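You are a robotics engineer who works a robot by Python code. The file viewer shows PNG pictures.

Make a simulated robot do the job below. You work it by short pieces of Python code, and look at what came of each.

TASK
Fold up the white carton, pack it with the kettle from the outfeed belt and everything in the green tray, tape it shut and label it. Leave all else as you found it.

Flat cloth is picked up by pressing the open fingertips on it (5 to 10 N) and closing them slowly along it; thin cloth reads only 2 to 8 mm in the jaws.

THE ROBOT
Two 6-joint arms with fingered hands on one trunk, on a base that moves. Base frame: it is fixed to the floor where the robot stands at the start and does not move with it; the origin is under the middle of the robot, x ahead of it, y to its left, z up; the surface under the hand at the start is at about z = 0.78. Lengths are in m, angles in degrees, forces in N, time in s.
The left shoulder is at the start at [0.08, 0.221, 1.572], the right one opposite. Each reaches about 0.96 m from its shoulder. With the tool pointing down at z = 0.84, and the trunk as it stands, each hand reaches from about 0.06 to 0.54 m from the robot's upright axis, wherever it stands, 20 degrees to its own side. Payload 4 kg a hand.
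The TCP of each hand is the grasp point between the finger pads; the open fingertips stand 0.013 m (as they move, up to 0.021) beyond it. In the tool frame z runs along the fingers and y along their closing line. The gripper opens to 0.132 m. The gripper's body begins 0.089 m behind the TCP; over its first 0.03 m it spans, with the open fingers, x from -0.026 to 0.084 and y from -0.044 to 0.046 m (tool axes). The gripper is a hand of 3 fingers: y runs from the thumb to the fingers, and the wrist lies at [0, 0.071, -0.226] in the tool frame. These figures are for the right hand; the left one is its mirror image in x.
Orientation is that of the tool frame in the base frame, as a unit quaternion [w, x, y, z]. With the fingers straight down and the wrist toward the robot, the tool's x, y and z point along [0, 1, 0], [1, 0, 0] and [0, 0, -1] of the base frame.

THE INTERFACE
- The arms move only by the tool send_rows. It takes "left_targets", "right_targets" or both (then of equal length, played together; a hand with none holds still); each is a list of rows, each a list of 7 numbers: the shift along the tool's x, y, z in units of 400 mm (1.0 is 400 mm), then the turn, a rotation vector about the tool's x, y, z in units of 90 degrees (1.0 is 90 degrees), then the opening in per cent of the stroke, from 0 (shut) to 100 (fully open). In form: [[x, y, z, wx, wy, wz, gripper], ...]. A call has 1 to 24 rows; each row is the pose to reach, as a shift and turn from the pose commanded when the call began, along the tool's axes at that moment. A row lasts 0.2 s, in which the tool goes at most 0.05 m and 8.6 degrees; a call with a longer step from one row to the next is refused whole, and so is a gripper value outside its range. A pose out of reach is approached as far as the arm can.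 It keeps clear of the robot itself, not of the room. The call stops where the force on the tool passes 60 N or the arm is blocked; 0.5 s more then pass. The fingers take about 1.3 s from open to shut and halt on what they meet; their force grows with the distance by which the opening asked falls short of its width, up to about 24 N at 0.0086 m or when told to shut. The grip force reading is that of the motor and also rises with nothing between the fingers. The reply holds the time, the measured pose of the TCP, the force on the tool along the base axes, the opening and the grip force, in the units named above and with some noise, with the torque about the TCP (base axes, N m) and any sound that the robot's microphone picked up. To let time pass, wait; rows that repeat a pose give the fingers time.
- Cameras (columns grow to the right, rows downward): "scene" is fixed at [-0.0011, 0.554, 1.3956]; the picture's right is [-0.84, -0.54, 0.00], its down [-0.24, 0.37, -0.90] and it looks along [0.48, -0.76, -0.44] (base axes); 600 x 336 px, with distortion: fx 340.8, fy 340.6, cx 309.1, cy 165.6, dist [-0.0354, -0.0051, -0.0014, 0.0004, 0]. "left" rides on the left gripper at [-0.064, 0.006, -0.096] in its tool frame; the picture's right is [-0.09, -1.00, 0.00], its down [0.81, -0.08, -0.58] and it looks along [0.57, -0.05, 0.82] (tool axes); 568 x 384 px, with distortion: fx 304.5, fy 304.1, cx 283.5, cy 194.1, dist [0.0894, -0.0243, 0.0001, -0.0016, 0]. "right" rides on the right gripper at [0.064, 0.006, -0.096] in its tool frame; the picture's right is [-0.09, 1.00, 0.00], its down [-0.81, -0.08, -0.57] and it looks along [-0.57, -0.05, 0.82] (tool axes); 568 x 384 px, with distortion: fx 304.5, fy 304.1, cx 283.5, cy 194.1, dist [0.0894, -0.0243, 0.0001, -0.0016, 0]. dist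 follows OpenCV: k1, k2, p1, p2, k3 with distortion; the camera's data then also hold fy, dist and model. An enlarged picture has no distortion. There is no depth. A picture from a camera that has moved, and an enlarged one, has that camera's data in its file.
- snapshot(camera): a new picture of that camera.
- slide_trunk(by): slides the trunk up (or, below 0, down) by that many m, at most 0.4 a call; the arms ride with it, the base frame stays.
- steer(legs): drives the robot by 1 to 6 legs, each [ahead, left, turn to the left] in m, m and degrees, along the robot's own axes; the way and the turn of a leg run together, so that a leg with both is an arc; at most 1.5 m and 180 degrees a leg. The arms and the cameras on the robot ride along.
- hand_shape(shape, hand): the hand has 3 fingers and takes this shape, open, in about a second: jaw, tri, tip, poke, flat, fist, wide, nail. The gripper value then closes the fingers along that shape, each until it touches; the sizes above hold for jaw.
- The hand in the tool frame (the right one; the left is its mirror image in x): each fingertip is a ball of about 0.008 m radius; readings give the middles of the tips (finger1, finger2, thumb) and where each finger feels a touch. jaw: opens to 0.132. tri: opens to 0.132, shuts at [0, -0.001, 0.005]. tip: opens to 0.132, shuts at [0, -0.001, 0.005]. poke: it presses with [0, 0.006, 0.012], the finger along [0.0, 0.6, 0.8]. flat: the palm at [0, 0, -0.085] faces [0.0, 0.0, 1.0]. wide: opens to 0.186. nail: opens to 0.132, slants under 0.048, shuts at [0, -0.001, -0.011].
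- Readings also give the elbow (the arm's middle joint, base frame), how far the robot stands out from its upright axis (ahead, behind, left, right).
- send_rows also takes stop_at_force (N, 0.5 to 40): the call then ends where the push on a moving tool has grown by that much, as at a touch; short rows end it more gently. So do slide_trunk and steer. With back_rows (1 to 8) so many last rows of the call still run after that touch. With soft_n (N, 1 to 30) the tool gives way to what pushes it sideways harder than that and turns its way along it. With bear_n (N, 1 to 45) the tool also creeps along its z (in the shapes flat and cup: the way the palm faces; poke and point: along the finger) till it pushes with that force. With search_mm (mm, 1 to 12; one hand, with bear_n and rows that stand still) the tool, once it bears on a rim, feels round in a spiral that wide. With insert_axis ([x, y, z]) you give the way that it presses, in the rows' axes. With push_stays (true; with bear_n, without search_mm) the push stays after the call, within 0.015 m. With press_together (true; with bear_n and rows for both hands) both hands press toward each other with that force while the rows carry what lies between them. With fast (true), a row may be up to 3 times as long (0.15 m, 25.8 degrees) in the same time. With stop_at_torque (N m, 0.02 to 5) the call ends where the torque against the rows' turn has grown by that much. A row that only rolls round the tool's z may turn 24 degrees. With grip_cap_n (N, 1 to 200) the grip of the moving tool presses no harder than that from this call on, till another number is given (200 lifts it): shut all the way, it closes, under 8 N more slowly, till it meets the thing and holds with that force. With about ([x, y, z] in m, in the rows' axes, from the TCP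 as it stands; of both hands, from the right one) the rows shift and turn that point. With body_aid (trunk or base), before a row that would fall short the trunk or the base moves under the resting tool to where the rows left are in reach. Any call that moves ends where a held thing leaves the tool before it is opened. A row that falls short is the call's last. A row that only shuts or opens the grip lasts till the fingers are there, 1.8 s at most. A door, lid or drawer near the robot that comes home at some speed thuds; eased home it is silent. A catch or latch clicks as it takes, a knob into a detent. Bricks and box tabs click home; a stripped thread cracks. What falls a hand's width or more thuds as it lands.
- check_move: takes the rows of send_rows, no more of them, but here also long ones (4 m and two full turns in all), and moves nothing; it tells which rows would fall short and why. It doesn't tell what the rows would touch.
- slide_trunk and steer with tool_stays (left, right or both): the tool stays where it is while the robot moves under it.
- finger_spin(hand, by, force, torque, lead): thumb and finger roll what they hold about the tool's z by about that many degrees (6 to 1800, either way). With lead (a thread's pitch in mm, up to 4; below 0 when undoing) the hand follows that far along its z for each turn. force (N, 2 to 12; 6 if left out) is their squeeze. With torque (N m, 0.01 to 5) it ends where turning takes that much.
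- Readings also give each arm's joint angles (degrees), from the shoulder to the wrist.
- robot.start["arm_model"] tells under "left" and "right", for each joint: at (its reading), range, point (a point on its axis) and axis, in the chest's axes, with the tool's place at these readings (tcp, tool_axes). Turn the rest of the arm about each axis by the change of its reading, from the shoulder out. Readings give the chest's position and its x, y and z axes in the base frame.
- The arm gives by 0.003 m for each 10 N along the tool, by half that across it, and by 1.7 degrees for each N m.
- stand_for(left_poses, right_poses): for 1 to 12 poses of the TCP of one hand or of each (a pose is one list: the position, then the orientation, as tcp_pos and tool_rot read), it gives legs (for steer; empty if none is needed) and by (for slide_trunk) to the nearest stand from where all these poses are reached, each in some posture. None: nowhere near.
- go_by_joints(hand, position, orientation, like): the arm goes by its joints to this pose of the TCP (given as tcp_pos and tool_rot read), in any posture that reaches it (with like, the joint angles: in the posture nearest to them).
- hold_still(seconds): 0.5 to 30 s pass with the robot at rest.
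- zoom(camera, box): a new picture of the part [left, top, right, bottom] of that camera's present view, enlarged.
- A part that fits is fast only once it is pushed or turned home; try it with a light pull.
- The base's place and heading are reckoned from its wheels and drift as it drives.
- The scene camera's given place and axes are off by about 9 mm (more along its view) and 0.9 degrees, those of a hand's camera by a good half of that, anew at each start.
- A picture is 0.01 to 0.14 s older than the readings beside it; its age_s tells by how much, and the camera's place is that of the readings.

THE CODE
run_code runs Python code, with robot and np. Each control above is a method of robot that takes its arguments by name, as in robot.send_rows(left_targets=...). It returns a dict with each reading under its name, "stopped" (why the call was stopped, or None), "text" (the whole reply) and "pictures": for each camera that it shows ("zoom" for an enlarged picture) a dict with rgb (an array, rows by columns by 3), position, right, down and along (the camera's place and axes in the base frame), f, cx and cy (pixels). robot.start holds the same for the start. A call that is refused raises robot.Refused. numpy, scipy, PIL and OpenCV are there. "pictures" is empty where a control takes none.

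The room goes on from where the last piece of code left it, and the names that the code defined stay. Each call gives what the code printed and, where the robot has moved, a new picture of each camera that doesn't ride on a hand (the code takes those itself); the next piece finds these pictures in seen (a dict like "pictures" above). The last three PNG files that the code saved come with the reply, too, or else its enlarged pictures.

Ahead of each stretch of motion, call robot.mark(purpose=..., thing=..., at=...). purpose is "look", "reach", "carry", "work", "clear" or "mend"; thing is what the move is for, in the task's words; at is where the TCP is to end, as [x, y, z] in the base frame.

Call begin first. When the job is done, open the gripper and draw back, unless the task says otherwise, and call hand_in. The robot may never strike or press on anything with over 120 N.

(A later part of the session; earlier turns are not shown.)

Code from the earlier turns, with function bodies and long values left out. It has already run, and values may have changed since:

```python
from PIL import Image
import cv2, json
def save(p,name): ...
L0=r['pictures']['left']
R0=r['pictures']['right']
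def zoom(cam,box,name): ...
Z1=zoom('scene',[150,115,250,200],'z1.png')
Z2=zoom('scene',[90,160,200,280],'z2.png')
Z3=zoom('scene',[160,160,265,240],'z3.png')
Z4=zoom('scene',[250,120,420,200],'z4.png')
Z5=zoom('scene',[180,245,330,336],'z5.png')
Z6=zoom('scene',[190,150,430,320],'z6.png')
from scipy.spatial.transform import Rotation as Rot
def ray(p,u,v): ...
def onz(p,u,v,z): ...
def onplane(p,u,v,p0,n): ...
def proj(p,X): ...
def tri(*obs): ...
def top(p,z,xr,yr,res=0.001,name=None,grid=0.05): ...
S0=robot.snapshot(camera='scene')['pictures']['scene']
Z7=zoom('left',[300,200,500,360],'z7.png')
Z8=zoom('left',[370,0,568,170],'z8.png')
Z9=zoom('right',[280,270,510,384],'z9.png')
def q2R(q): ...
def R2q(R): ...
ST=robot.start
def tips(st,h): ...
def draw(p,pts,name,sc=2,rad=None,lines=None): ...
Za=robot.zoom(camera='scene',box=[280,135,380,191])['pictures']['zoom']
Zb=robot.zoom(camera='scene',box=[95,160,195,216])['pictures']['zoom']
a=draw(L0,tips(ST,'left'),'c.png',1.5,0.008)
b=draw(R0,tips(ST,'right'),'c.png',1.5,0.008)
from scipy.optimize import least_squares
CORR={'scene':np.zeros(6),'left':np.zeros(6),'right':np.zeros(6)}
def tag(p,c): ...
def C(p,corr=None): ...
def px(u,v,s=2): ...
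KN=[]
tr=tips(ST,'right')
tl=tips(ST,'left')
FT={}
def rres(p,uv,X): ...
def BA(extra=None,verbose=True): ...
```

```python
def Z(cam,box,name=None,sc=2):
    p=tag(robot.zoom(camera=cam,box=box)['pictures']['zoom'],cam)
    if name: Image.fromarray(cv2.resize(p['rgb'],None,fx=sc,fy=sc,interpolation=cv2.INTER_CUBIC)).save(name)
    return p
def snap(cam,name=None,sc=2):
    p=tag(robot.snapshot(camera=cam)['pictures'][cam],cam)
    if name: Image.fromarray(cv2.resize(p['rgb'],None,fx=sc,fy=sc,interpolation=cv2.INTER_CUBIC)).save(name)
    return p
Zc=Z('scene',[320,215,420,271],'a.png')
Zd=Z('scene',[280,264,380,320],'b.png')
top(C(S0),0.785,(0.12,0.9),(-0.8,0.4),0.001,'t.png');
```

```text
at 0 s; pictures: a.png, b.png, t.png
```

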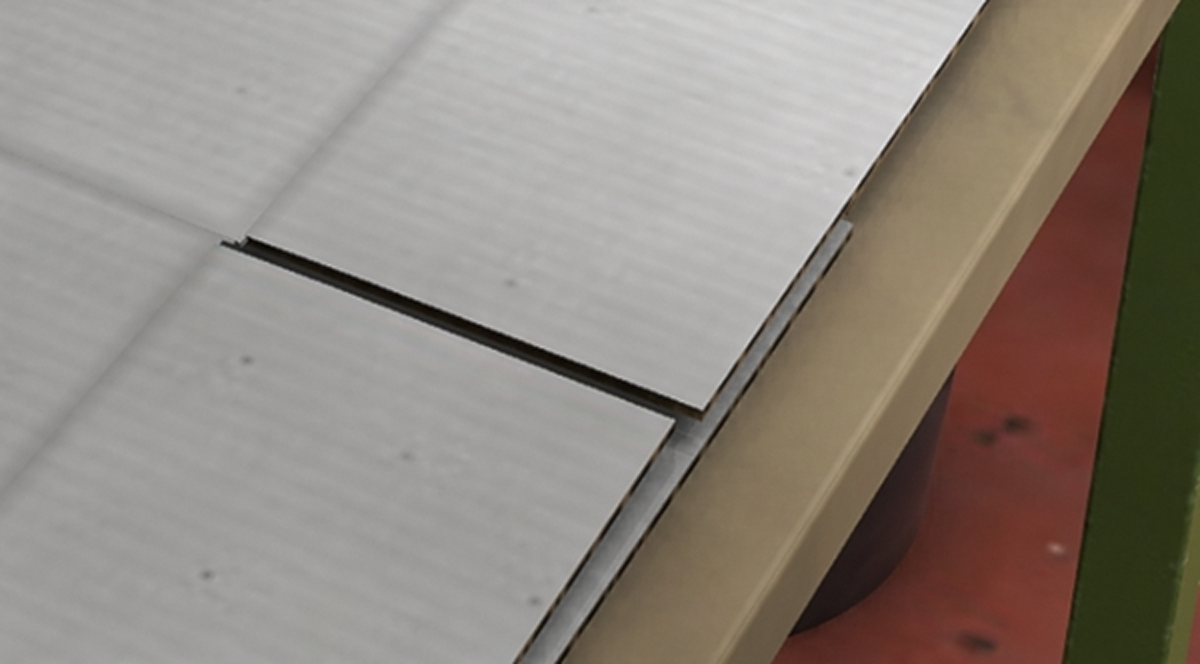

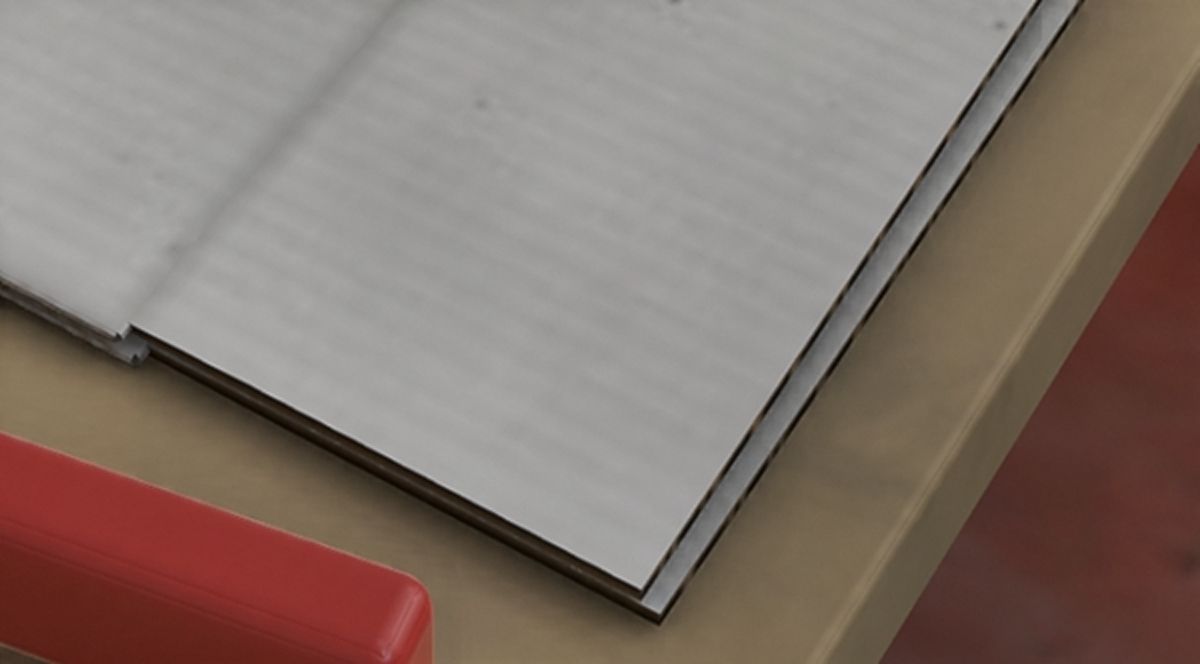

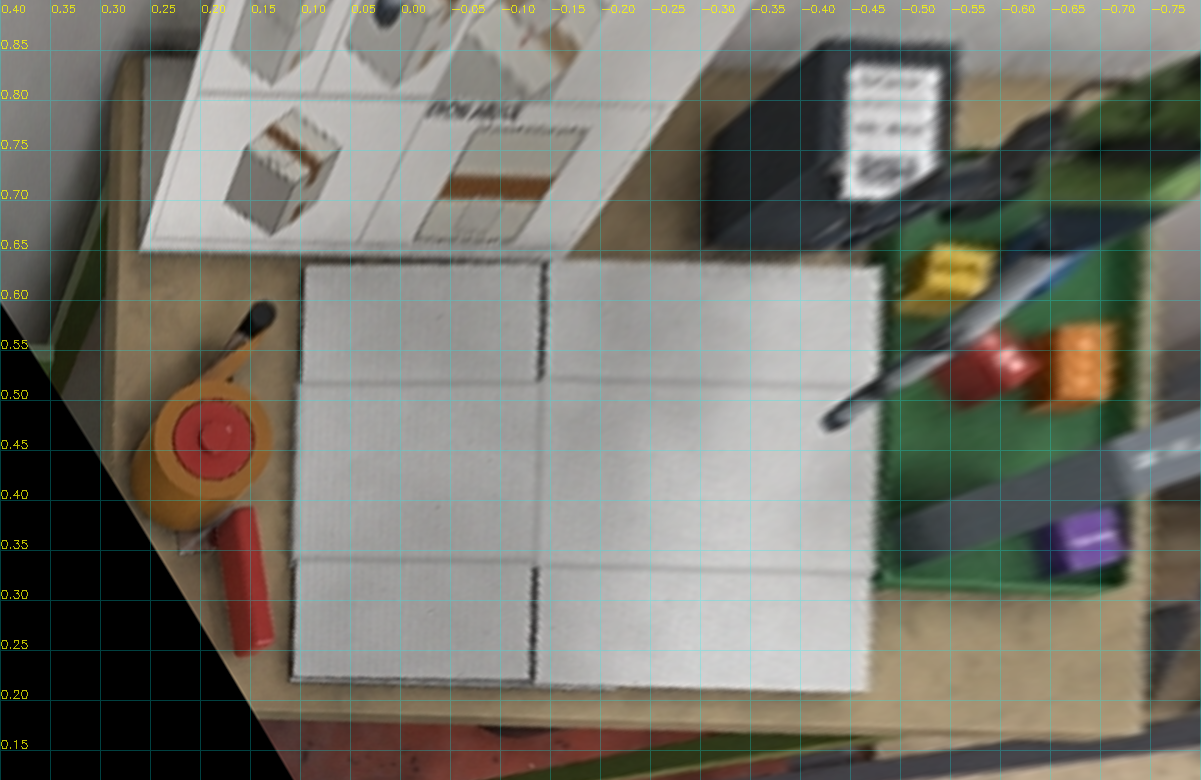

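```python
OBS=[ # (pic,uv,(layer,panel,s_frac,offset),v index)
 (Zd,px(641,589),('us',0,+1),-2),(Zd,px(118,335),('us',0,0),-1),(Zc,px(674,421),('us',1,-1),-2),(Zc,px(703,411),('ul',0,+1),-2),
 (Zc,px(232,240),('ul',0,0),-1),(Zd,px(660,614),('ll',0,+1),-2),(Zc,px(852,223),('ll',1,-1),-2),
 (Z5,px(233,12),('us',0,+1),2),(Z5,px(445,133),('us',0,0),1),(Z3,px(974,364),('us',1,-1),2),(Z3,px(978,356),('ul',0,+1),2),
 (Za,px(395,343),('ul',1,-1),2),(Z9,px(871,246),('ul',1,-1),2),(Z9,px(188,281),('ul',1,0),1),(Z4,px(955,499),('ul',1,0),-1),(R0,(105,300),('ul',1,0),-1),(Z4,px(1184,571),('ul',1,-1),-2),(Z6,px(511,251),('ul',0,0),1)]
def cpt(m,key,vi):
    x0,y0,yaw,zt,L,W,H,F,th,g=m; t=0.003
    pn,fr,off=key
    if pn=='ll': u,z=fr*L+off*g,t
    if pn=='us': s=fr*W+off*g; u,z=s*np.cos(th),2*t+s*np.sin(th)
    if pn=='ul': u,z=W*np.cos(th)+fr*L+off*g,2*t+W*np.sin(th)
    v=np.sign(vi)*(H/2+(F if abs(vi)==2 else 0))
    return np.array([x0+v*np.cos(yaw)+u*np.sin(yaw),y0+v*np.sin(yaw)-u*np.cos(yaw),zt+z])
def f(m): return np.concatenate([rres(C(p),uv,cpt(m,k,vi))[0] for p,uv,k,vi in OBS])*1000
s=least_squares(f,[0.42,0.11,0,0.78,0.32,0.23,0.18,0.115,0.05,0.003]); print(s.x,np.degrees(s.x[[2,8]])); print(s.fun.reshape(-1,2).round(1).T)
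M0=s.x
for k,vi in [(('us',0,0),-1),(('us',0,0),1),(('ul',1,0),-1),(('ul',1,0),1),(('ll',1,0),-1),(('ul',1,0),-2)]: print(k,vi,cpt(M0,k,vi))
AM=ST['arm_model']
def fk(h,q):
    m=AM[h]; R=np.eye(3); t=np.zeros(3); pts=[]
    for i in range(7):
        p=np.array(m['point'][i]); pts.append(R@p+t)
        if i==2: continue
        a=np.array(m['axis'][i]); a=a/np.linalg.norm(a); Ri=Rot.from_rotvec(a*np.radians(q[i]-m['at'][i])).as_matrix()
        t=t+R@(p-Ri@p); R=R@Ri
    return R@np.array(m['tcp'])+t, R@np.array(m['tool_axes']).T, np.array(pts)
print(fk('left',AM['left']['at'])); print(fk('left',[0,0,0,0,0,0,0]));print(fk('right',[0,0,0,0,0,0,0]))
```

```text
[ 0.4235  0.1092 -0.0303  0.7843  0.3289  0.2295  0.1804  0.1148  0.0436  0.0031] [-1.7336  2.4975]
[[ 1.8  2.4  2.3 -1.4  0.4 -1.6 -1.  -0.5 -0.6 -2.3  0.1  0.8 -1.8 -2.7 -1.1  2.  -0.3 -1.5]
 [ 1.4  1.1  0.2 -0.9 -0.6 -0.5  0.6 -1.1 -1.4 -0.2 -0.1  0.6 -0.4 -0.5  0.5 -0.2 -1.3 -0.3]]
('us', 0, 0) -1 [0.3334 0.1119 0.7903]
('us', 0, 0) 1 [0.5137 0.1064 0.7903]
('ul', 1, 0) -1 [ 0.3165 -0.4461  0.8003]
('ul', 1, 0) 1 [ 0.4968 -0.4515  0.8003]
('ll', 1, 0) -1 [ 0.3234 -0.2169  0.7873]
('ul', 1, 0) -2 [ 0.2018 -0.4426  0.8003]
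(array([ 0.644 ,  0.2035, -0.5602]), array([[ 0.    ,  1.    ,  0.0072],
       [ 1.    ,  0.    , -0.0004],
       [-0.0004,  0.0072, -1.    ]]), array([[ 0.0744,  0.2212,  0.104 ],
       [ 0.0747,  0.2212,  0.0003],
       [ 0.1674,  0.2186, -0.0633],
       [ 0.4052,  0.2121, -0.1807],
       [ 0.4948,  0.2096, -0.254 ],
       [ 0.713 ,  0.2036, -0.3341],
       [ 0.6684,  0.2036, -0.3881]]))
(array([ 0.1689,  0.221 , -0.9345]), array([[-0.0001,  0.7639,  0.6454],
       [ 1.    ,  0.0002, -0.    ],
       [-0.0002,  0.6454, -0.7639]]), array([[ 0.0744,  0.2212,  0.104 ],
       [ 0.0747,  0.2212,  0.0003],
       [ 0.0752,  0.2211, -0.1121],
       [ 0.114 ,  0.2211, -0.3746],
       [ 0.0764,  0.2211, -0.4841],
       [ 0.0772,  0.2211, -0.7166],
       [ 0.0775,  0.2211, -0.7867]]))
(array([ 0.1687, -0.2207, -0.9345]), array([[ 0.0001,  0.7639,  0.6453],
       [ 1.    ,  0.0001, -0.0003],
       [-0.0003,  0.6453, -0.7639]]), array([[ 0.0744, -0.2205,  0.1041],
       [ 0.0747, -0.2205,  0.0004],
       [ 0.0751, -0.2205, -0.112 ],
       [ 0.114 , -0.2205, -0.3745],
       [ 0.0764, -0.2206, -0.4839],
       [ 0.0771, -0.2207, -0.7166],
       [ 0.0773, -0.2207, -0.7865]]))
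at 0 s; pictures: none, as the robot has not moved
```

```python
def oz(p,u,v,z,s=2): return onz(C(p),*px(u,v,s),z)
print('gun handle top',[oz(Z5,*uv,0.826) for uv in [(640,357),(610,397),(1033,490),(1010,535)]])
print('handle bottom near side',[oz(Z5,*uv,0.794) for uv in [(612,465),(1005,611)]])
print('plate',[oz(Z5,*uv,0.785) for uv in [(606,598),(673,492),(535,573),(592,397),(298,242)]],[oz(Z8,*uv,0.785) for uv in [(583,115),(625,126),(838,139)]])
print('roll top',[oz(Z5,*uv,0.8345) for uv in [(206,395),(583,325),(450,220),(345,513)]])
print('roller top',[oz(Z8,*uv,0.835) for uv in [(433,170),(582,125),(535,64),(480,227)]])
print('lid box top',[oz(Z4,*uv,0.905) for uv in [(892,187),(986,194),(984,279),(884,275)]],'bottom',[oz(Z4,*uv,0.786) for uv in [(868,461),(965,471)]])
print('lid in R0',[oz(R0,*uv,0.787,1) for uv in [(186,308),(240,357),(147,318)]])
print('tray rim',[tri((C(Z4),*px(971,492)),(C(R0),105,307))], [oz(Z9,*uv,0.80) for uv in [(0,320),(1000,298)]],[oz(Z4,*uv,0.80) for uv in [(1130,318),(600,190),(340,265)]])
print('printer',[oz(Z4,*uv,0.783) for uv in [(73,430),(231,484)]],[oz(Z4,*uv,0.86) for uv in [(64,310),(226,362),(205,234)]])
print('table edge',[oz(Z6,*uv,0.783) for uv in [(1130,58),(745,660),(0,595)]])
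Ze=Z('right',[80,280,280,384],'a.png')
Zf=Z('scene',[420,140,600,336],'b.png')
```

```text
gun handle top [array([0.3653, 0.1743, 0.826 ]), array([0.3635, 0.1904, 0.826 ]), array([0.2403, 0.1545, 0.826 ]), array([0.2383, 0.1703, 0.826 ])]
handle bottom near side [array([0.3672, 0.1895, 0.794 ]), array([0.2401, 0.1709, 0.794 ])]
plate [array([0.3446, 0.2207, 0.785 ]), array([0.3506, 0.1822, 0.785 ]), array([0.3678, 0.2249, 0.785 ]), array([0.3947, 0.1673, 0.785 ]), array([0.5233, 0.1683, 0.785 ])] [array([0.501 , 0.1694, 0.785 ]), array([0.4918, 0.1706, 0.785 ]), array([0.4481, 0.1688, 0.785 ])]
roll top [array([0.4598, 0.2556, 0.8345]), array([0.3822, 0.1792, 0.8345]), array([0.4461, 0.1681, 0.8345]), array([0.3956, 0.264 , 0.8345])]
roller top [array([0.5475, 0.176 , 0.835 ]), array([0.5248, 0.1669, 0.835 ]), array([0.5361, 0.159 , 0.835 ]), array([0.5362, 0.184 , 0.835 ])]
lid box top [array([ 0.4033, -0.565 ,  0.905 ]), array([ 0.3575, -0.58  ,  0.905 ]), array([ 0.3223, -0.4794,  0.905 ]), array([ 0.3657, -0.4601,  0.905 ])] bottom [array([ 0.3761, -0.4864,  0.786 ]), array([ 0.3292, -0.5013,  0.786 ])]
lid in R0 [array([ 0.3707, -0.4847,  0.787 ]), array([ 0.4083, -0.5793,  0.787 ]), array([ 0.3284, -0.496 ,  0.787 ])]
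tray rim [(array([ 0.3107, -0.455 ,  0.8017]), [0.0003, 0.0003])] [array([ 0.4661, -0.4611,  0.8   ]), array([ 0.6397, -0.4697,  0.8   ])] [array([ 0.3027, -0.6898,  0.8   ]), array([ 0.6495, -0.7083,  0.8   ]), array([ 0.7313, -0.5302,  0.8   ])]
printer [array([ 0.7604, -0.3113,  0.783 ]), array([ 0.6521, -0.3062,  0.783 ])] [array([ 0.752 , -0.3036,  0.86  ]), array([ 0.6434, -0.2967,  0.86  ]), array([ 0.7457, -0.4191,  0.86  ])]
table edge [array([ 0.1681, -0.7352,  0.783 ]), array([0.1922, 0.1044, 0.783 ]), array([0.5802, 0.2855, 0.783 ])]
at 0 s; pictures: a.png, b.png
```

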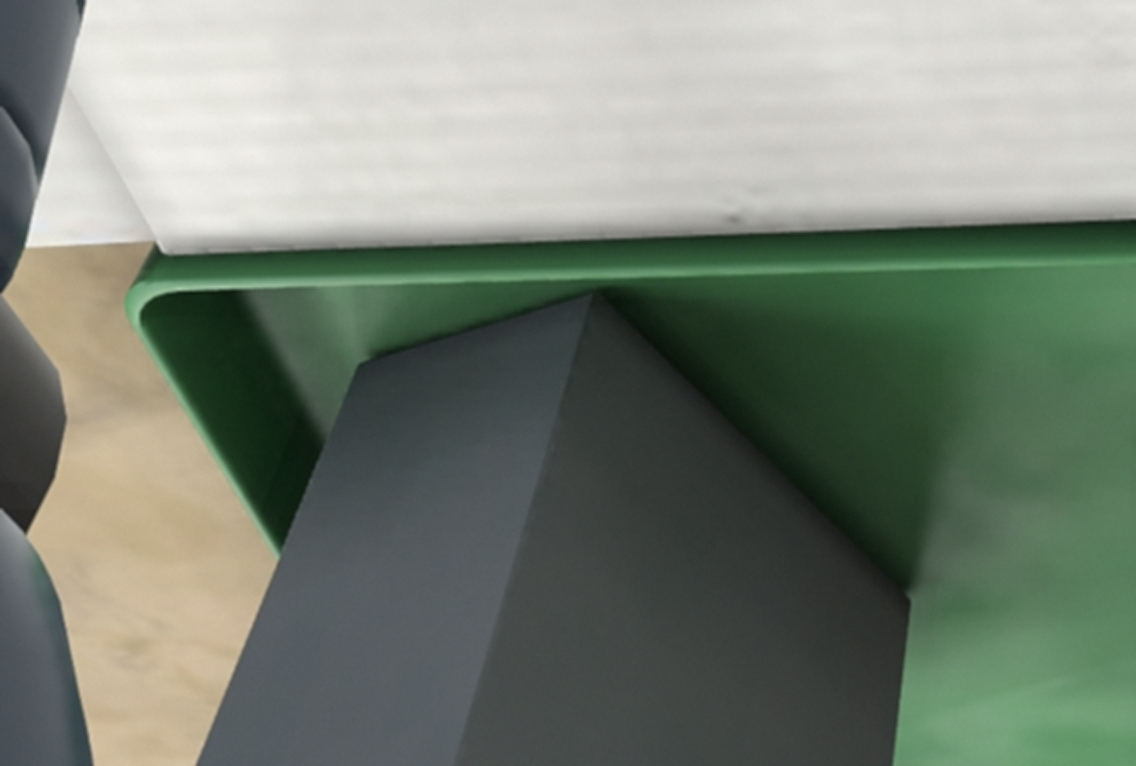

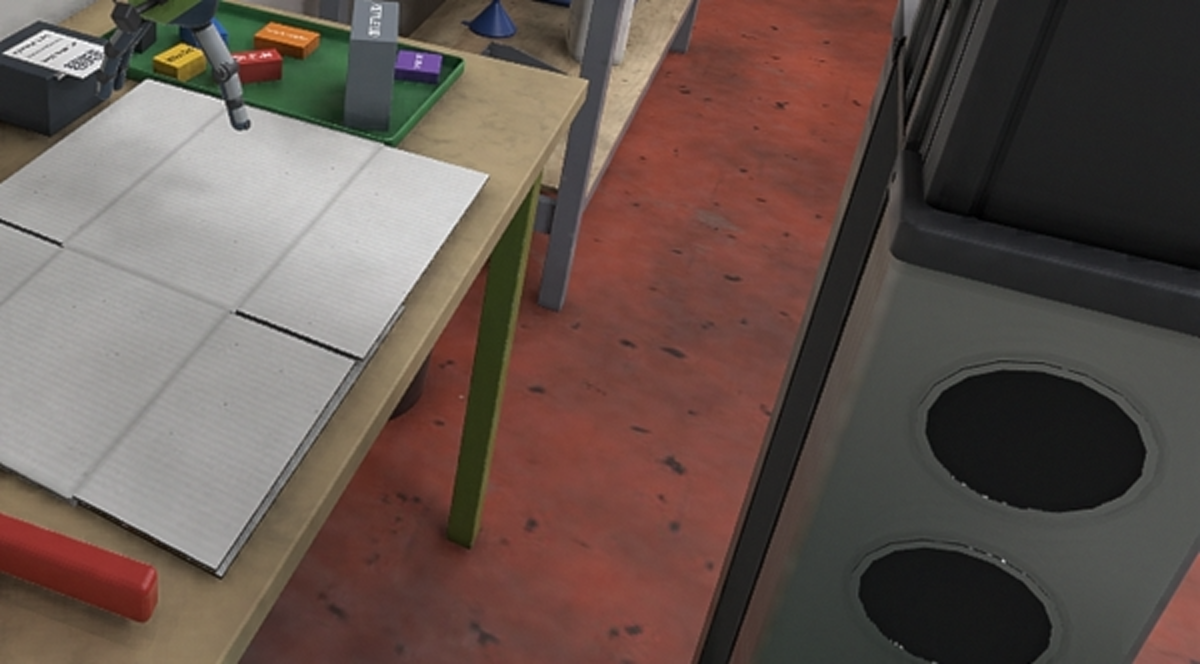

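```python
def intool(p,uv,st,h,xt):
    R=q2R(st[h+'_tool_rot']); t=np.array(st[h+'_tcp_pos']); X=onplane(C(p),*uv,t+R[:,0]*xt,R[:,0]); return R.T@(X-t)
for n,uv,xt in [('thumb base',(590,155),0),('thumb j1',(680,312),0),('thumb j2',(711,432),0),('tip',(722,502),0),('f j1',(255,243),0.024),('f j2',(226,340),0.024),('f tip',(237,392),0.012),('cam',(312,120),0.07),('palm ball bottom',(520,152),0),('ball right',(651,50),0),('ball left',(320,30),0)]:
    print(n,intool(Za,px(*uv),ST,'right',xt))
for n,uv in [('ball top',(490,85)),('flange',(465,65)),('w',(420,20))]: print(n,intool(Z4,px(*uv),ST,'right',0))
Zg=Z('scene',[270,0,470,150],'a.png')
Zh=Z('scene',[40,0,260,220],'b.png')
```

```text
thumb base [-0.     -0.0325 -0.0873]
thumb j1 [ 0.     -0.0596 -0.0483]
thumb j2 [ 0.     -0.0694 -0.0153]
tip [-0.     -0.0731  0.0049]
f j1 [ 0.024   0.0573 -0.0511]
f j2 [ 0.024   0.068  -0.0191]
f tip [0.012  0.0731 0.0038]
cam [ 0.07    0.0082 -0.1154]
palm ball bottom [ 0.     -0.0115 -0.0836]
ball right [-0.     -0.0499 -0.1204]
ball left [-0.     0.05  -0.106]
ball top [-0.      0.0015 -0.1566]
flange [-0.      0.0139 -0.1635]
w [-0.      0.0364 -0.1802]
at 0 s; pictures: a.png, b.png
```

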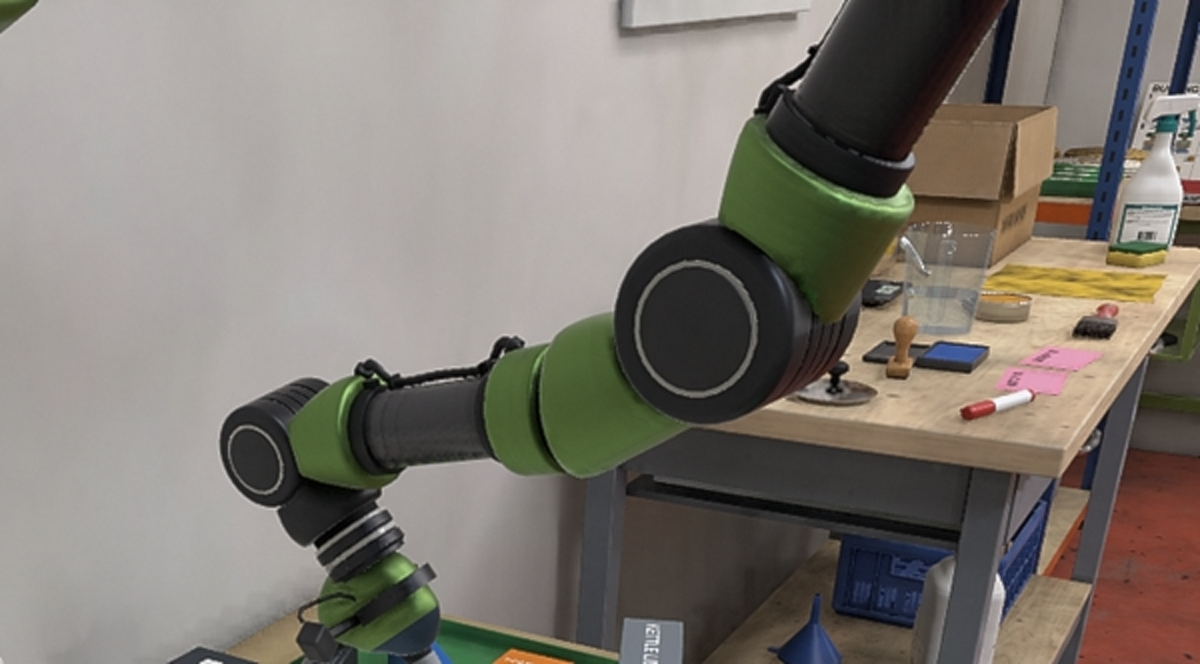

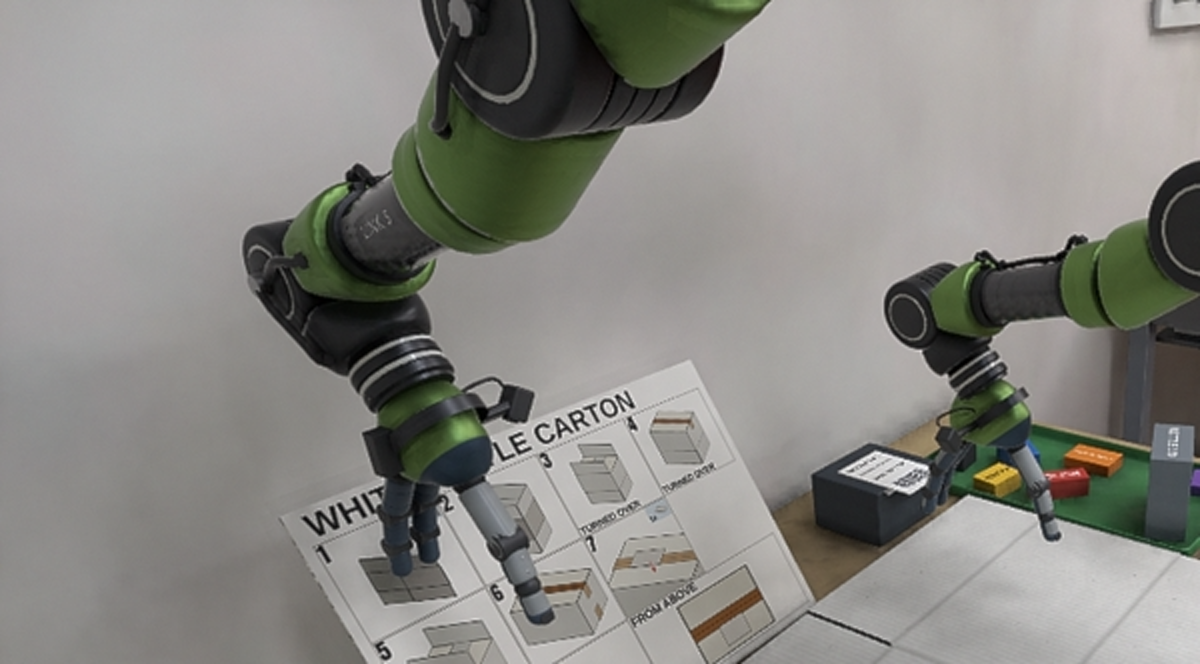

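```python
from scipy.spatial.transform import Slerp
JI=[0,1,3,4,5,6]
LIM=np.array(AM['left']['range'],float)
def rv(a,deg): a=np.array(a,float); return Rot.from_rotvec(a/np.linalg.norm(a)*np.radians(deg)).as_matrix()
def _rod(a,t):
    K=np.array([[0,-a[2],a[1]],[a[2],0,-a[0]],[-a[1],a[0],0]]); return np.eye(3)+np.sin(t)*K+(1-np.cos(t))*K@K
_AM={h:(np.array(AM[h]['point']),np.array([np.array(a)/max(np.linalg.norm(a),1e-9) for a in AM[h]['axis']]),np.array(AM[h]['at']),np.array(AM[h]['tcp']),Rot.from_matrix(np.array(AM[h]['tool_axes']).T).as_matrix()) for h in AM}
def fkj(h,q):
    PP,AA,at,tcp,TA=_AM[h]; R=np.eye(3); t=np.zeros(3); pts=[];axs=[]
    for i in range(7):
        pts.append(R@PP[i]+t); axs.append(R@AA[i])
        if i==2: continue
        Ri=_rod(AA[i],np.radians(q[i]-at[i])); t=t+R@(PP[i]-Ri@PP[i]); R=R@Ri
    return R@tcp+t,R@TA,np.array(pts),np.array(axs)
def chest(st=None,d=(0,0,0)):
    st=st or ST; return np.array(st['chest position'])+np.array(d),np.array(st['chest axes']).T
def ik(h,p,R,q0,ch=None,it=40):
    c,Rc=ch or chest(); p=Rc.T@(np.array(p)-c); R=Rc.T@R; q=np.array(q0,float)
    for k in range(it):
        t,Rt,pts,axs=fkj(h,q); e=np.concatenate([p-t,0.3*Rot.from_matrix(R@Rt.T).as_rotvec()])
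        if np.linalg.norm(e)<2e-4: break
        J=np.stack([np.concatenate([np.cross(axs[i],t-pts[i]),0.3*axs[i]]) for i in JI],1)
        dq=np.degrees(J.T@np.linalg.solve(J@J.T+1e-5*np.eye(6),e)); m=abs(dq).max()
        if m>20: dq*=20/m
        q[JI]+=dq; q[3]=max(q[3],0)
    return q,np.linalg.norm(e)
def margin(q): return min(min(q[i]-LIM[i,0],LIM[i,1]-q[i]) for i in JI)
def ikall(h,p,R,ch=None):
    q,e=ik(h,p,R,[0,20,0,60,0,-60,0],ch,80)
    if e>1e-3: q,e=ik(h,p,R,[0,20,0,60,80,60,0],ch,80)
    if e>1e-3: return []
    w=lambda a:(a+180)%360-180
    q=w(q); q2=q.copy(); q2[4]=w(q[4]+180); q2[5]=-q[5]; q2[6]=w(q[6]+180); q2,_=ik(h,p,R,q2,ch)
    return sorted([q,q2],key=lambda a:a[5])
def frame(z,y):
    z=np.array(z,float); z/=np.linalg.norm(z); y=np.array(y,float); y=y-z*(y@z); y/=np.linalg.norm(y); return np.stack([np.cross(y,z),y,z],1)
def tipT(g): return np.array([0,-0.009-0.066*g/100,0.004])
def tipF(g,s=0): return np.array([0.012*s,0.008+0.066*g/100,0.005])
def hand_spheres(h,g):
    m=1 if h=='right' else -1; a=g/100; S=[((0,0,-0.12),0.048,'palm'),((m*0.07,0.007,-0.108),0.021,'cam'),((0,0.025,-0.172),0.04,'flange'),((0,0.048,-0.2),0.04,'flange')]
    def seg(pts,rs,n):
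        for (a_,b_),(ra,rb) in zip(zip(pts[:-1],pts[1:]),zip(rs[:-1],rs[1:])):
            for t in (0,.33,.66): S.append((np.array(a_)*(1-t)+np.array(b_)*t,ra*(1-t)+rb*t,n))
    seg([(0,-0.032,-0.087),(0,-0.036-0.024*a,-0.042-0.006*a),tipT(g)],[0.012,0.013,0.008],'thumb'); S.append((tipT(g),0.008,'tip'))
    for s in (1,-1):
        seg([(0.012*s,0.032,-0.087),(0.012*s,0.036+0.022*a,-0.043-0.007*a),tipF(g,s)],[0.011,0.012,0.008],'fing'); S.append((tipF(g,s),0.008,'tip'))
    return S
def body(h,p,R,g,q,ch=None):
    c,Rc=ch or chest(); S=[(np.array(p)+R@np.array(x),r,n) for x,r,n in hand_spheres(h,g)]
    _,_,pts,axs=fkj(h,q); pts=pts@Rc.T+c; axs=axs@Rc.T
    for s in (-1,1): S.append((pts[5]+s*0.022*axs[5],0.045,'wrist')); S.append((pts[3]+s*0.03*axs[3],0.06,'elbow'))
    for t in np.linspace(0,0.85,7): S.append((pts[4]*(1-t)+pts[5]*t,0.05 if t<0.2 else 0.043,'fore'))
    S.append(((pts[3]+pts[4])/2,0.058,'fore'))
    for t in np.linspace(0.2,0.8,5): S.append((pts[1]*(1-t)+pts[3]*t,0.06,'upper'))
    return S
def obox(c,half,R=None): return (np.array(c,float),np.array(half,float),np.eye(3) if R is None else R)
def aabb(x0,x1,y0,y1,z0,z1): return obox([(x0+x1)/2,(y0+y1)/2,(z0+z1)/2],[(x1-x0)/2,(y1-y0)/2,(z1-z0)/2])
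ZT=0.783
ENV={'table':aabb(0.17,0.86,-0.74,0.29,0.74,ZT),'sheet':obox([0.728,0.045,0.918],[0.003,0.217,0.157],rv([0,1,0],29.5)),'printer':aabb(0.645,0.76,-0.425,-0.3,ZT,0.862),
 'tray':obox([0.52,-0.582,0.792],[0.215,0.118,0.010],rv([0,0,1],-2.8)),'lid':obox([0.368,-0.539,0.84],[0.023,0.051,0.055],rv([0,0,1],20)),'items':aabb(0.48,0.72,-0.68,-0.475,ZT,0.82),
 'roll':aabb(0.37,0.476,0.163,0.27,ZT,0.837),'roller':aabb(0.47,0.55,0.158,0.22,ZT,0.836),'handle':obox([0.302,0.172,0.81],[0.066,0.011,0.017],rv([0,0,1],9)),'wall':aabb(0.87,1.0,-2,2,0,2.5),'column':aabb(-0.25,-0.02,-0.12,0.12,0,1.7)}
def sdist(b,X):
    d=np.abs((X-b[0])@b[2])-b[1]; return np.linalg.norm(np.maximum(d,0),axis=-1)+np.minimum(d.max(-1),0)
def clear(S,env,skip=()):
    S=[s for s in S if s[2] not in skip]; X=np.array([s[0] for s in S]); r=np.array([s[1] for s in S]); out={}
    for k,b in env.items():
        d=sdist(b,X)-r; i=d.argmin(); out[k]=(d[i],S[i][2])
    return out
def pairclear(A,B):
    X=np.array([s[0] for s in A]);Y=np.array([s[0] for s in B]); d=np.linalg.norm(X[:,None]-Y[None],axis=-1)-np.array([s[1] for s in A])[:,None]-np.array([s[1] for s in B])[None]
    i,j=np.unravel_index(d.argmin(),d.shape); return d[i,j],A[i][2]+'/'+B[j][2]
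def report(h,p,R,g=100,env=None,ch=None,th=0.02):
    for q in ikall(h,p,R,ch):
        c=clear(body(h,p,R,g,q,ch),env or ENV); print('  ',h,q[JI].round(),'m',round(margin(q)),{k:(round(v[0],3),v[1]) for k,v in c.items() if v[0]<th})
for a in (30,45,60,75):
    s,c=np.sin(np.radians(a)),np.cos(np.radians(a)); R=frame([0,s,-c],[0,c,s]); 
    for x in (0.42,0.46):
        print('R tilt',a,x); report('right',np.array([x,-0.433,ZT+0.009])-R@tipT(100),R)
for yv in ([1,0,0],[-1,0,0],[0,1,0],[0,-1,0]):
  for a in (0,25,45):
    s,c=np.sin(np.radians(a)),np.cos(np.radians(a)); R=frame([0,-s,-c],yv); g=100 if yv[0] else 0
    print('L',yv,a); report('left',np.array([0.42,0.135,ZT+0.014]),R,g)
```

```text
R tilt 30 0.42
   right [  31.    7.   66.   -9.  -67. -117.] m 48 {'table': (np.float64(0.001), 'tip'), 'tray': (np.float64(0.013), 'thumb')}
   right [ 31.   7.  66. 171.  67.  63.] m -7 {'table': (np.float64(0.001), 'tip'), 'tray': (np.float64(0.013), 'thumb')}
R tilt 30 0.46
   right [  28.   13.   57.  -10.  -66. -114.] m 49 {'table': (np.float64(0.001), 'tip'), 'tray': (np.float64(0.015), 'thumb')}
   right [ 28.  13.  57. 170.  66.  66.] m -6 {'table': (np.float64(0.001), 'tip'), 'tray': (np.float64(0.015), 'thumb')}
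R tilt 45 0.42
   right [  39.   15.   54.    4.  -71. -130.] m 42 {'table': (np.float64(0.001), 'tip'), 'tray': (np.float64(0.008), 'thumb'), 'lid': (np.float64(0.015), 'palm')}
   right [  39.   15.   54. -176.   71.   50.] m -12 {'table': (np.float64(0.001), 'tip'), 'tray': (np.float64(0.008), 'thumb'), 'lid': (np.float64(0.015), 'palm')}
R tilt 45 0.46
   right [  35.   22.   43.    4.  -68. -127.] m 41 {'table': (np.float64(0.001), 'tip'), 'tray': (np.float64(0.01), 'thumb'), 'items': (np.float64(0.019), 'thumb')}
   right [  35.   22.   43. -176.   68.   53.] m -12 {'table': (np.float64(0.001), 'tip'), 'tray': (np.float64(0.01), 'thumb'), 'items': (np.float64(0.019), 'thumb')}
R tilt 60 0.42
   right [  45.   38.    7.   16.  -61. -144.] m 5 {'table': (np.float64(0.001), 'tip'), 'tray': (np.float64(0.004), 'thumb'), 'lid': (np.float64(-0.003), 'palm')}
   right [  45.   38.    8. -164.   61.   36.] m 0 {'table': (np.float64(0.001), 'tip'), 'tray': (np.float64(0.004), 'thumb'), 'lid': (np.float64(-0.003), 'palm')}
R tilt 60 0.46
R tilt 75 0.42
R tilt 75 0.46
L [1, 0, 0] 0
   left [ -12.   16.   45.    8. -100.   10.] m 15 {'table': (np.float64(0.001), 'tip'), 'roll': (np.float64(0.007), 'fing'), 'roller': (np.float64(0.0), 'fing')}
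   left [ -12.   16.   45. -172.  100. -170.] m -8 {'table': (np.float64(0.001), 'tip'), 'roll': (np.float64(0.007), 'fing'), 'roller': (np.float64(0.0), 'fing')}
L [1, 0, 0] 25
   left [  1.  18.  37.  18. -98. -15.] m 17 {'table': (np.float64(-0.004), 'tip'), 'roll': (np.float64(-0.01), 'fing'), 'roller': (np.float64(-0.012), 'fing'), 'handle': (np.float64(0.007), 'thumb')}
   left [   1.   18.   37. -162.   98.  165.] m 2 {'table': (np.float64(-0.004), 'tip'), 'roll': (np.float64(-0.01), 'fing'), 'roller': (np.float64(-0.012), 'fing'), 'handle': (np.float64(0.007), 'thumb')}
L [1, 0, 0] 45
L [-1, 0, 0] 0
   left [ -18.   -8.   74.  -23.  -30. -146.] m 26 {'table': (np.float64(0.001), 'tip'), 'roll': (np.float64(0.008), 'fing'), 'roller': (np.float64(0.012), 'thumb'), 'handle': (np.float64(0.012), 'fing')}
   left [-18.  -8.  74. 157.  30.  34.] m 7 {'table': (np.float64(0.001), 'tip'), 'roll': (np.float64(0.008), 'fing'), 'roller': (np.float64(0.012), 'thumb'), 'handle': (np.float64(0.012), 'fing')}
L [-1, 0, 0] 25
   left [  2.  -8.  70.  47. -28. 151.] m 21 {'table': (np.float64(-0.004), 'tip'), 'roll': (np.float64(-0.004), 'fing'), 'roller': (np.float64(-0.008), 'thumb'), 'handle': (np.float64(-0.001), 'fing')}
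   left [   2.   -8.   70. -133.   28.  -29.] m 31 {'table': (np.float64(-0.004), 'tip'), 'roll': (np.float64(-0.004), 'fing'), 'roller': (np.float64(-0.008), 'thumb'), 'handle': (np.float64(-0.001), 'fing')}
L [-1, 0, 0] 45
   left [ 15.  -1.  53.  79. -45. 124.] m 48 {'table': (np.float64(-0.006), 'tip'), 'roll': (np.float64(-0.03), 'cam'), 'roller': (np.float64(-0.018), 'thumb'), 'handle': (np.float64(-0.015), 'fing')}
   left [  15.   -1.   53. -101.   45.  -56.] m 51 {'table': (np.float64(-0.006), 'tip'), 'roll': (np.float64(-0.03), 'cam'), 'roller': (np.float64(-0.018), 'thumb'), 'handle': (np.float64(-0.015), 'fing')}
L [0, 1, 0] 0
   left [ -3.   1.  65.  43. -70.  76.] m 45 {'table': (np.float64(0.001), 'tip'), 'roll': (np.float64(-0.009), 'fing')}
   left [  -3.    1.   65. -137.   70. -104.] m 27 {'table': (np.float64(0.001), 'tip'), 'roll': (np.float64(-0.009), 'fing')}
L [0, 1, 0] 25
   left [ 12.   9.  43.  63. -84.  52.] m 31 {'table': (np.float64(-0.002), 'tip'), 'roll': (np.float64(-0.028), 'fing')}
   left [  12.    9.   43. -117.   84. -128.] m 31 {'table': (np.float64(-0.002), 'tip'), 'roll': (np.float64(-0.028), 'fing')}
L [0, 1, 0] 45
L [0, -1, 0] 0
   left [-25.   7.  58. -36. -85. -55.] m 30 {'table': (np.float64(0.001), 'tip'), 'roll': (np.float64(-0.011), 'thumb')}
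   left [-25.   7.  58. 144.  85. 125.] m 20 {'table': (np.float64(0.001), 'tip'), 'roll': (np.float64(-0.011), 'thumb')}
L [0, -1, 0] 25
   left [ -9.   1.  66. -16. -71. -75.] m 44 {'table': (np.float64(-0.001), 'tip'), 'roll': (np.float64(-0.03), 'thumb')}
   left [ -9.   1.  66. 164.  71. 105.] m 0 {'table': (np.float64(-0.001), 'tip'), 'roll': (np.float64(-0.03), 'thumb')}
L [0, -1, 0] 45
   left [  4.   3.  59.   6. -63. -97.] m 52 {'table': (np.float64(-0.003), 'tip'), 'roll': (np.float64(-0.037), 'thumb'), 'roller': (np.float64(0.02), 'palm')}
   left [   4.    3.   59. -174.   63.   83.] m -10 {'table': (np.float64(-0.003), 'tip'), 'roll': (np.float64(-0.037), 'thumb'), 'roller': (np.float64(0.02), 'palm')}
at 0 s; pictures: none, as the robot has not moved
```

```python
def row(h,p,R,ch):
    s=ikall(h,p,R,ch); return ' | '.join(str(q[JI].round().astype(int).tolist())+' m%d'%margin(q) for q in s)
for dz,dx in ((0,0),(-0.1,0),(-0.1,-0.1)):
    ch=chest(d=(dx,0,dz)); print('=== trunk',dz,'base',dx)
    for yaw in (0,20,35):
      for (yy,zz,a) in ((-0.452,ZT+0.009,45),(-0.45,0.9,60),(-0.36,0.98,50),(-0.24,0.96,35)):
        s,c=np.sin(np.radians(a)),np.cos(np.radians(a)); R=rv([0,0,1],yaw)@frame([0,s,-c],[0,c,s])
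        print('V',yaw,a,row('right',np.array([0.283,yy,zz])-R@tipT(60),R,ch))
    for ang in (-30,0,45,90,120):
        R=rv([0,1,0],-ang)@frame([0,1,0],[0,0,1]); RL=rv([0,1,0],-ang)@frame([0,-1,0],[0,0,1])
        print('sq',ang,row('right',[0.36,-0.30,0.98],R,ch),'  L',row('left',[0.36,0.04,0.98],RL,ch))
    for a,yy in ((20,0.12),(35,0.06),(50,0.01)):
        s,c=np.sin(np.radians(a)),np.cos(np.radians(a)); R=frame([0,-s,-c],[-1,0,0]); print('stop',a,row('left',[0.33,yy,ZT+0.016],R,ch))
```

```text
=== trunk 0 base 0
V 0 45 [57, 5, 64, 3, -72, -148] m24 | [57, 5, 64, -177, 72, 32] m-13
V 0 60 [61, 8, 74, 10, -99, -151] m15 | [61, 8, 74, -170, 99, 29] m-6
V 0 50 [49, -10, 110, 7, -108, -138] m7 | [49, -10, 110, -173, 108, 42] m-9
V 0 35 [15, -26, 122, -5, -95, -105] m20 | [15, -26, 122, 175, 95, 75] m-11
V 20 45 [53, 7, 61, 2, -72, -163] m8 | [53, 7, 61, -178, 72, 17] m-14
V 20 60 [55, 11, 70, 5, -100, -165] m6 | [55, 11, 70, -175, 100, 15] m-10
V 20 50 [44, -7, 108, 5, -109, -153] m5 | [44, -7, 108, -175, 109, 27] m-11
V 20 35 [13, -25, 121, -4, -94, -124] m21 | [13, -25, 121, 176, 94, 56] m-11
V 35 45 [50, 7, 60, 0, -73, -175] m-3 | [50, 7, 60, -180, 73, 5] m-15
V 35 60 [50, 12, 68, 2, -100, -175] m-3 | [50, 12, 68, -178, 100, 5] m-14
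V 35 50 [40, -6, 106, 3, -110, -164] m4 | [40, -6, 106, -177, 110, 16] m-13
V 35 35 [12, -24, 121, -3, -93, -137] m21 | [12, -24, 121, 177, 93, 43] m-12
sq -30 [44, 18, 46, 21, -116, -120] m-1 | [44, 18, 46, -159, 116, 60] m-1   L [8, -4, 74, 47, -102, -88] m13 | [8, -4, 74, -133, 102, 92] m13
sq 0 [47, 11, 57, 33, -107, -139] m8 | [47, 11, 57, -147, 107, 41] m8   L [9, -10, 81, 49, -85, -110] m30 | [9, -10, 81, -131, 85, 70] m30
sq 45 [53, 8, 58, 56, -97, -174] m-2 | [53, 8, 58, -124, 97, 6] m18   L [11, -15, 82, 70, -63, -156] m15 | [11, -15, 82, -110, 63, 24] m50
sq 90 [55, 13, 41, 81, -102, 142] m12 | [55, 13, 41, -99, 102, -38] m12   L [12, -14, 70, 106, -67, 144] m28 | [12, -14, 70, -74, 67, -36] m48
sq 120    L [11, -8, 57, 120, -85, 110] m30 | [11, -8, 57, -60, 85, -70] m30
stop 20 [-8, -21, 82, 30, -21, 171] m0 | [-8, -21, 82, -150, 21, -9] m13
stop 35 [-10, -18, 75, 67, -20, 145] m26 | [-10, -18, 75, -113, 20, -35] m47
stop 50 [-12, -13, 62, 106, -27, 118] m52 | [-12, -13, 62, -74, 27, -62] m52
=== trunk -0.1 base 0
V 0 45 [57, -1, 88, 3, -91, -147] m24 | [57, -1, 88, -177, 91, 33] m-13
V 0 60 [61, 6, 93, 11, -116, -148] m-1 | [61, 6, 93, -169, 116, 32] m-5
V 0 50 [49, -7, 124, 8, -125, -135] m-9 | [49, -7, 124, -172, 125, 45] m-9
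V 0 35 [15, -24, 138, -5, -112, -107] m2 | [15, -24, 138, 175, 112, 73] m-10
V 20 45 [53, 1, 86, 1, -91, -163] m9 | [53, 1, 86, -179, 91, 17] m-14
V 20 60 [55, 9, 89, 6, -117, -163] m-2 | [55, 9, 89, -174, 117, 17] m-10
V 20 50 [44, -4, 121, 5, -126, -151] m-11 | [44, -4, 121, -175, 126, 29] m-11
V 20 35 [13, -22, 136, -4, -112, -125] m3 | [13, -22, 136, 176, 112, 55] m-11
V 35 45 [50, 1, 85, 0, -91, -175] m-2 | [50, 1, 85, -180, 91, 5] m-15
V 35 60 [50, 10, 88, 2, -118, -175] m-2 | [50, 10, 88, -178, 118, 5] m-14
V 35 50 [40, -3, 120, 3, -127, -163] m-12 | [40, -3, 120, -177, 127, 17] m-12
V 35 35 [12, -21, 136, -4, -111, -138] m3 | [12, -21, 136, 176, 111, 42] m-12
sq -30 [44, 10, 75, 28, -135, -109] m-20 | [44, 10, 75, -152, 135, 71] m-20   L [8, -9, 96, 51, -113, -74] m1 | [8, -9, 96, -129, 113, 106] m1
sq 0 [47, 6, 82, 38, -122, -127] m-7 | [47, 6, 82, -142, 122, 53] m-7   L [9, -14, 103, 50, -96, -97] m19 | [9, -14, 103, -130, 96, 83] m19
sq 45 [53, 1, 84, 60, -107, -158] m7 | [53, 1, 84, -120, 107, 22] m7   L [11, -21, 104, 64, -69, -140] m32 | [11, -21, 104, -116, 69, 40] m42
sq 90 [55, 1, 75, 86, -105, 166] m6 | [55, 1, 75, -94, 105, -14] m10   L [12, -22, 96, 98, -63, 162] m9 | [12, -22, 96, -82, 63, -18] m44
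sq 120 [54, 5, 64, 102, -113, 141] m2 | [54, 5, 64, -78, 113, -39] m2   L [11, -18, 87, 117, -75, 127] m39 | [11, -18, 87, -63, 75, -53] m39
stop 20 [-8, -28, 105, 18, -36, -175] m-3 | [-8, -28, 105, -162, 36, 5] m1
stop 35 [-10, -26, 100, 39, -31, 177] m-4 | [-10, -26, 100, -141, 31, -3] m23
stop 50 [-12, -24, 91, 70, -28, 158] m14 | [-12, -24, 91, -110, 28, -22] m42
=== trunk -0.1 base -0.1
V 0 45 [45, 9, 76, 4, -88, -136] m26 | [45, 9, 76, -176, 88, 44] m-12
V 0 60 [50, 15, 81, 14, -111, -137] m3 | [50, 15, 81, -166, 111, 43] m-2
V 0 50 [38, 4, 113, 9, -122, -124] m-7 | [38, 4, 113, -171, 122, 56] m-7
V 0 35 [10, -8, 125, -5, -116, -102] m-1 | [10, -8, 125, 175, 116, 78] m-10
V 20 45 [43, 12, 72, 2, -88, -153] m19 | [43, 12, 72, -178, 88, 27] m-13
V 20 60 [46, 19, 75, 9, -112, -154] m2 | [46, 19, 75, -171, 112, 26] m-7
V 20 50 [35, 7, 108, 7, -124, -141] m-8 | [35, 7, 108, -173, 124, 39] m-9
V 20 35 [9, -6, 123, -5, -115, -121] m0 | [9, -6, 123, 175, 115, 59] m-11
V 35 45 [40, 13, 70, 1, -88, -165] m6 | [40, 13, 70, -179, 88, 15] m-14
V 35 60 [42, 21, 72, 5, -113, -166] m2 | [42, 21, 72, -175, 113, 14] m-11
V 35 50 [31, 9, 106, 5, -124, -154] m-9 | [31, 9, 106, -175, 124, 26] m-11
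V 35 35 [8, -5, 122, -4, -114, -135] m1 | [8, -5, 122, 176, 114, 45] m-12
sq -30 [36, 24, 54, 32, -126, -104] m-11 | [36, 24, 54, -148, 126, 76] m-11   L [6, 7, 79, 51, -111, -74] m3 | [6, 7, 79, -129, 111, 106] m3
sq 0 [39, 18, 65, 41, -114, -122] m1 | [39, 18, 65, -139, 114, 58] m1   L [7, 1, 88, 50, -94, -95] m20 | [7, 1, 88, -130, 94, 85] m20
sq 45 [43, 12, 70, 61, -97, -155] m17 | [43, 12, 70, -119, 97, 25] m17   L [8, -6, 92, 63, -67, -136] m36 | [8, -6, 92, -117, 67, 44] m46
sq 90 [44, 13, 61, 89, -94, 163] m8 | [44, 13, 61, -91, 94, -17] m20   L [8, -7, 84, 98, -59, 165] m7 | [8, -7, 84, -82, 59, -15] m55
sq 120 [44, 18, 47, 104, -105, 134] m10 | [44, 18, 47, -76, 105, -46] m10   L [8, -4, 74, 118, -72, 127] m43 | [8, -4, 74, -62, 72, -53] m43
stop 20 [-5, -14, 95, 19, -40, -177] m-5 | [-5, -14, 95, -161, 40, 3] m2
stop 35 [-6, -12, 89, 39, -36, 176] m-4 | [-6, -12, 89, -141, 36, -4] m22
stop 50 [-8, -10, 80, 66, -33, 161] m11 | [-8, -10, 80, -114, 33, -19] m50
at 0 s; pictures: none, as the robot has not moved
```

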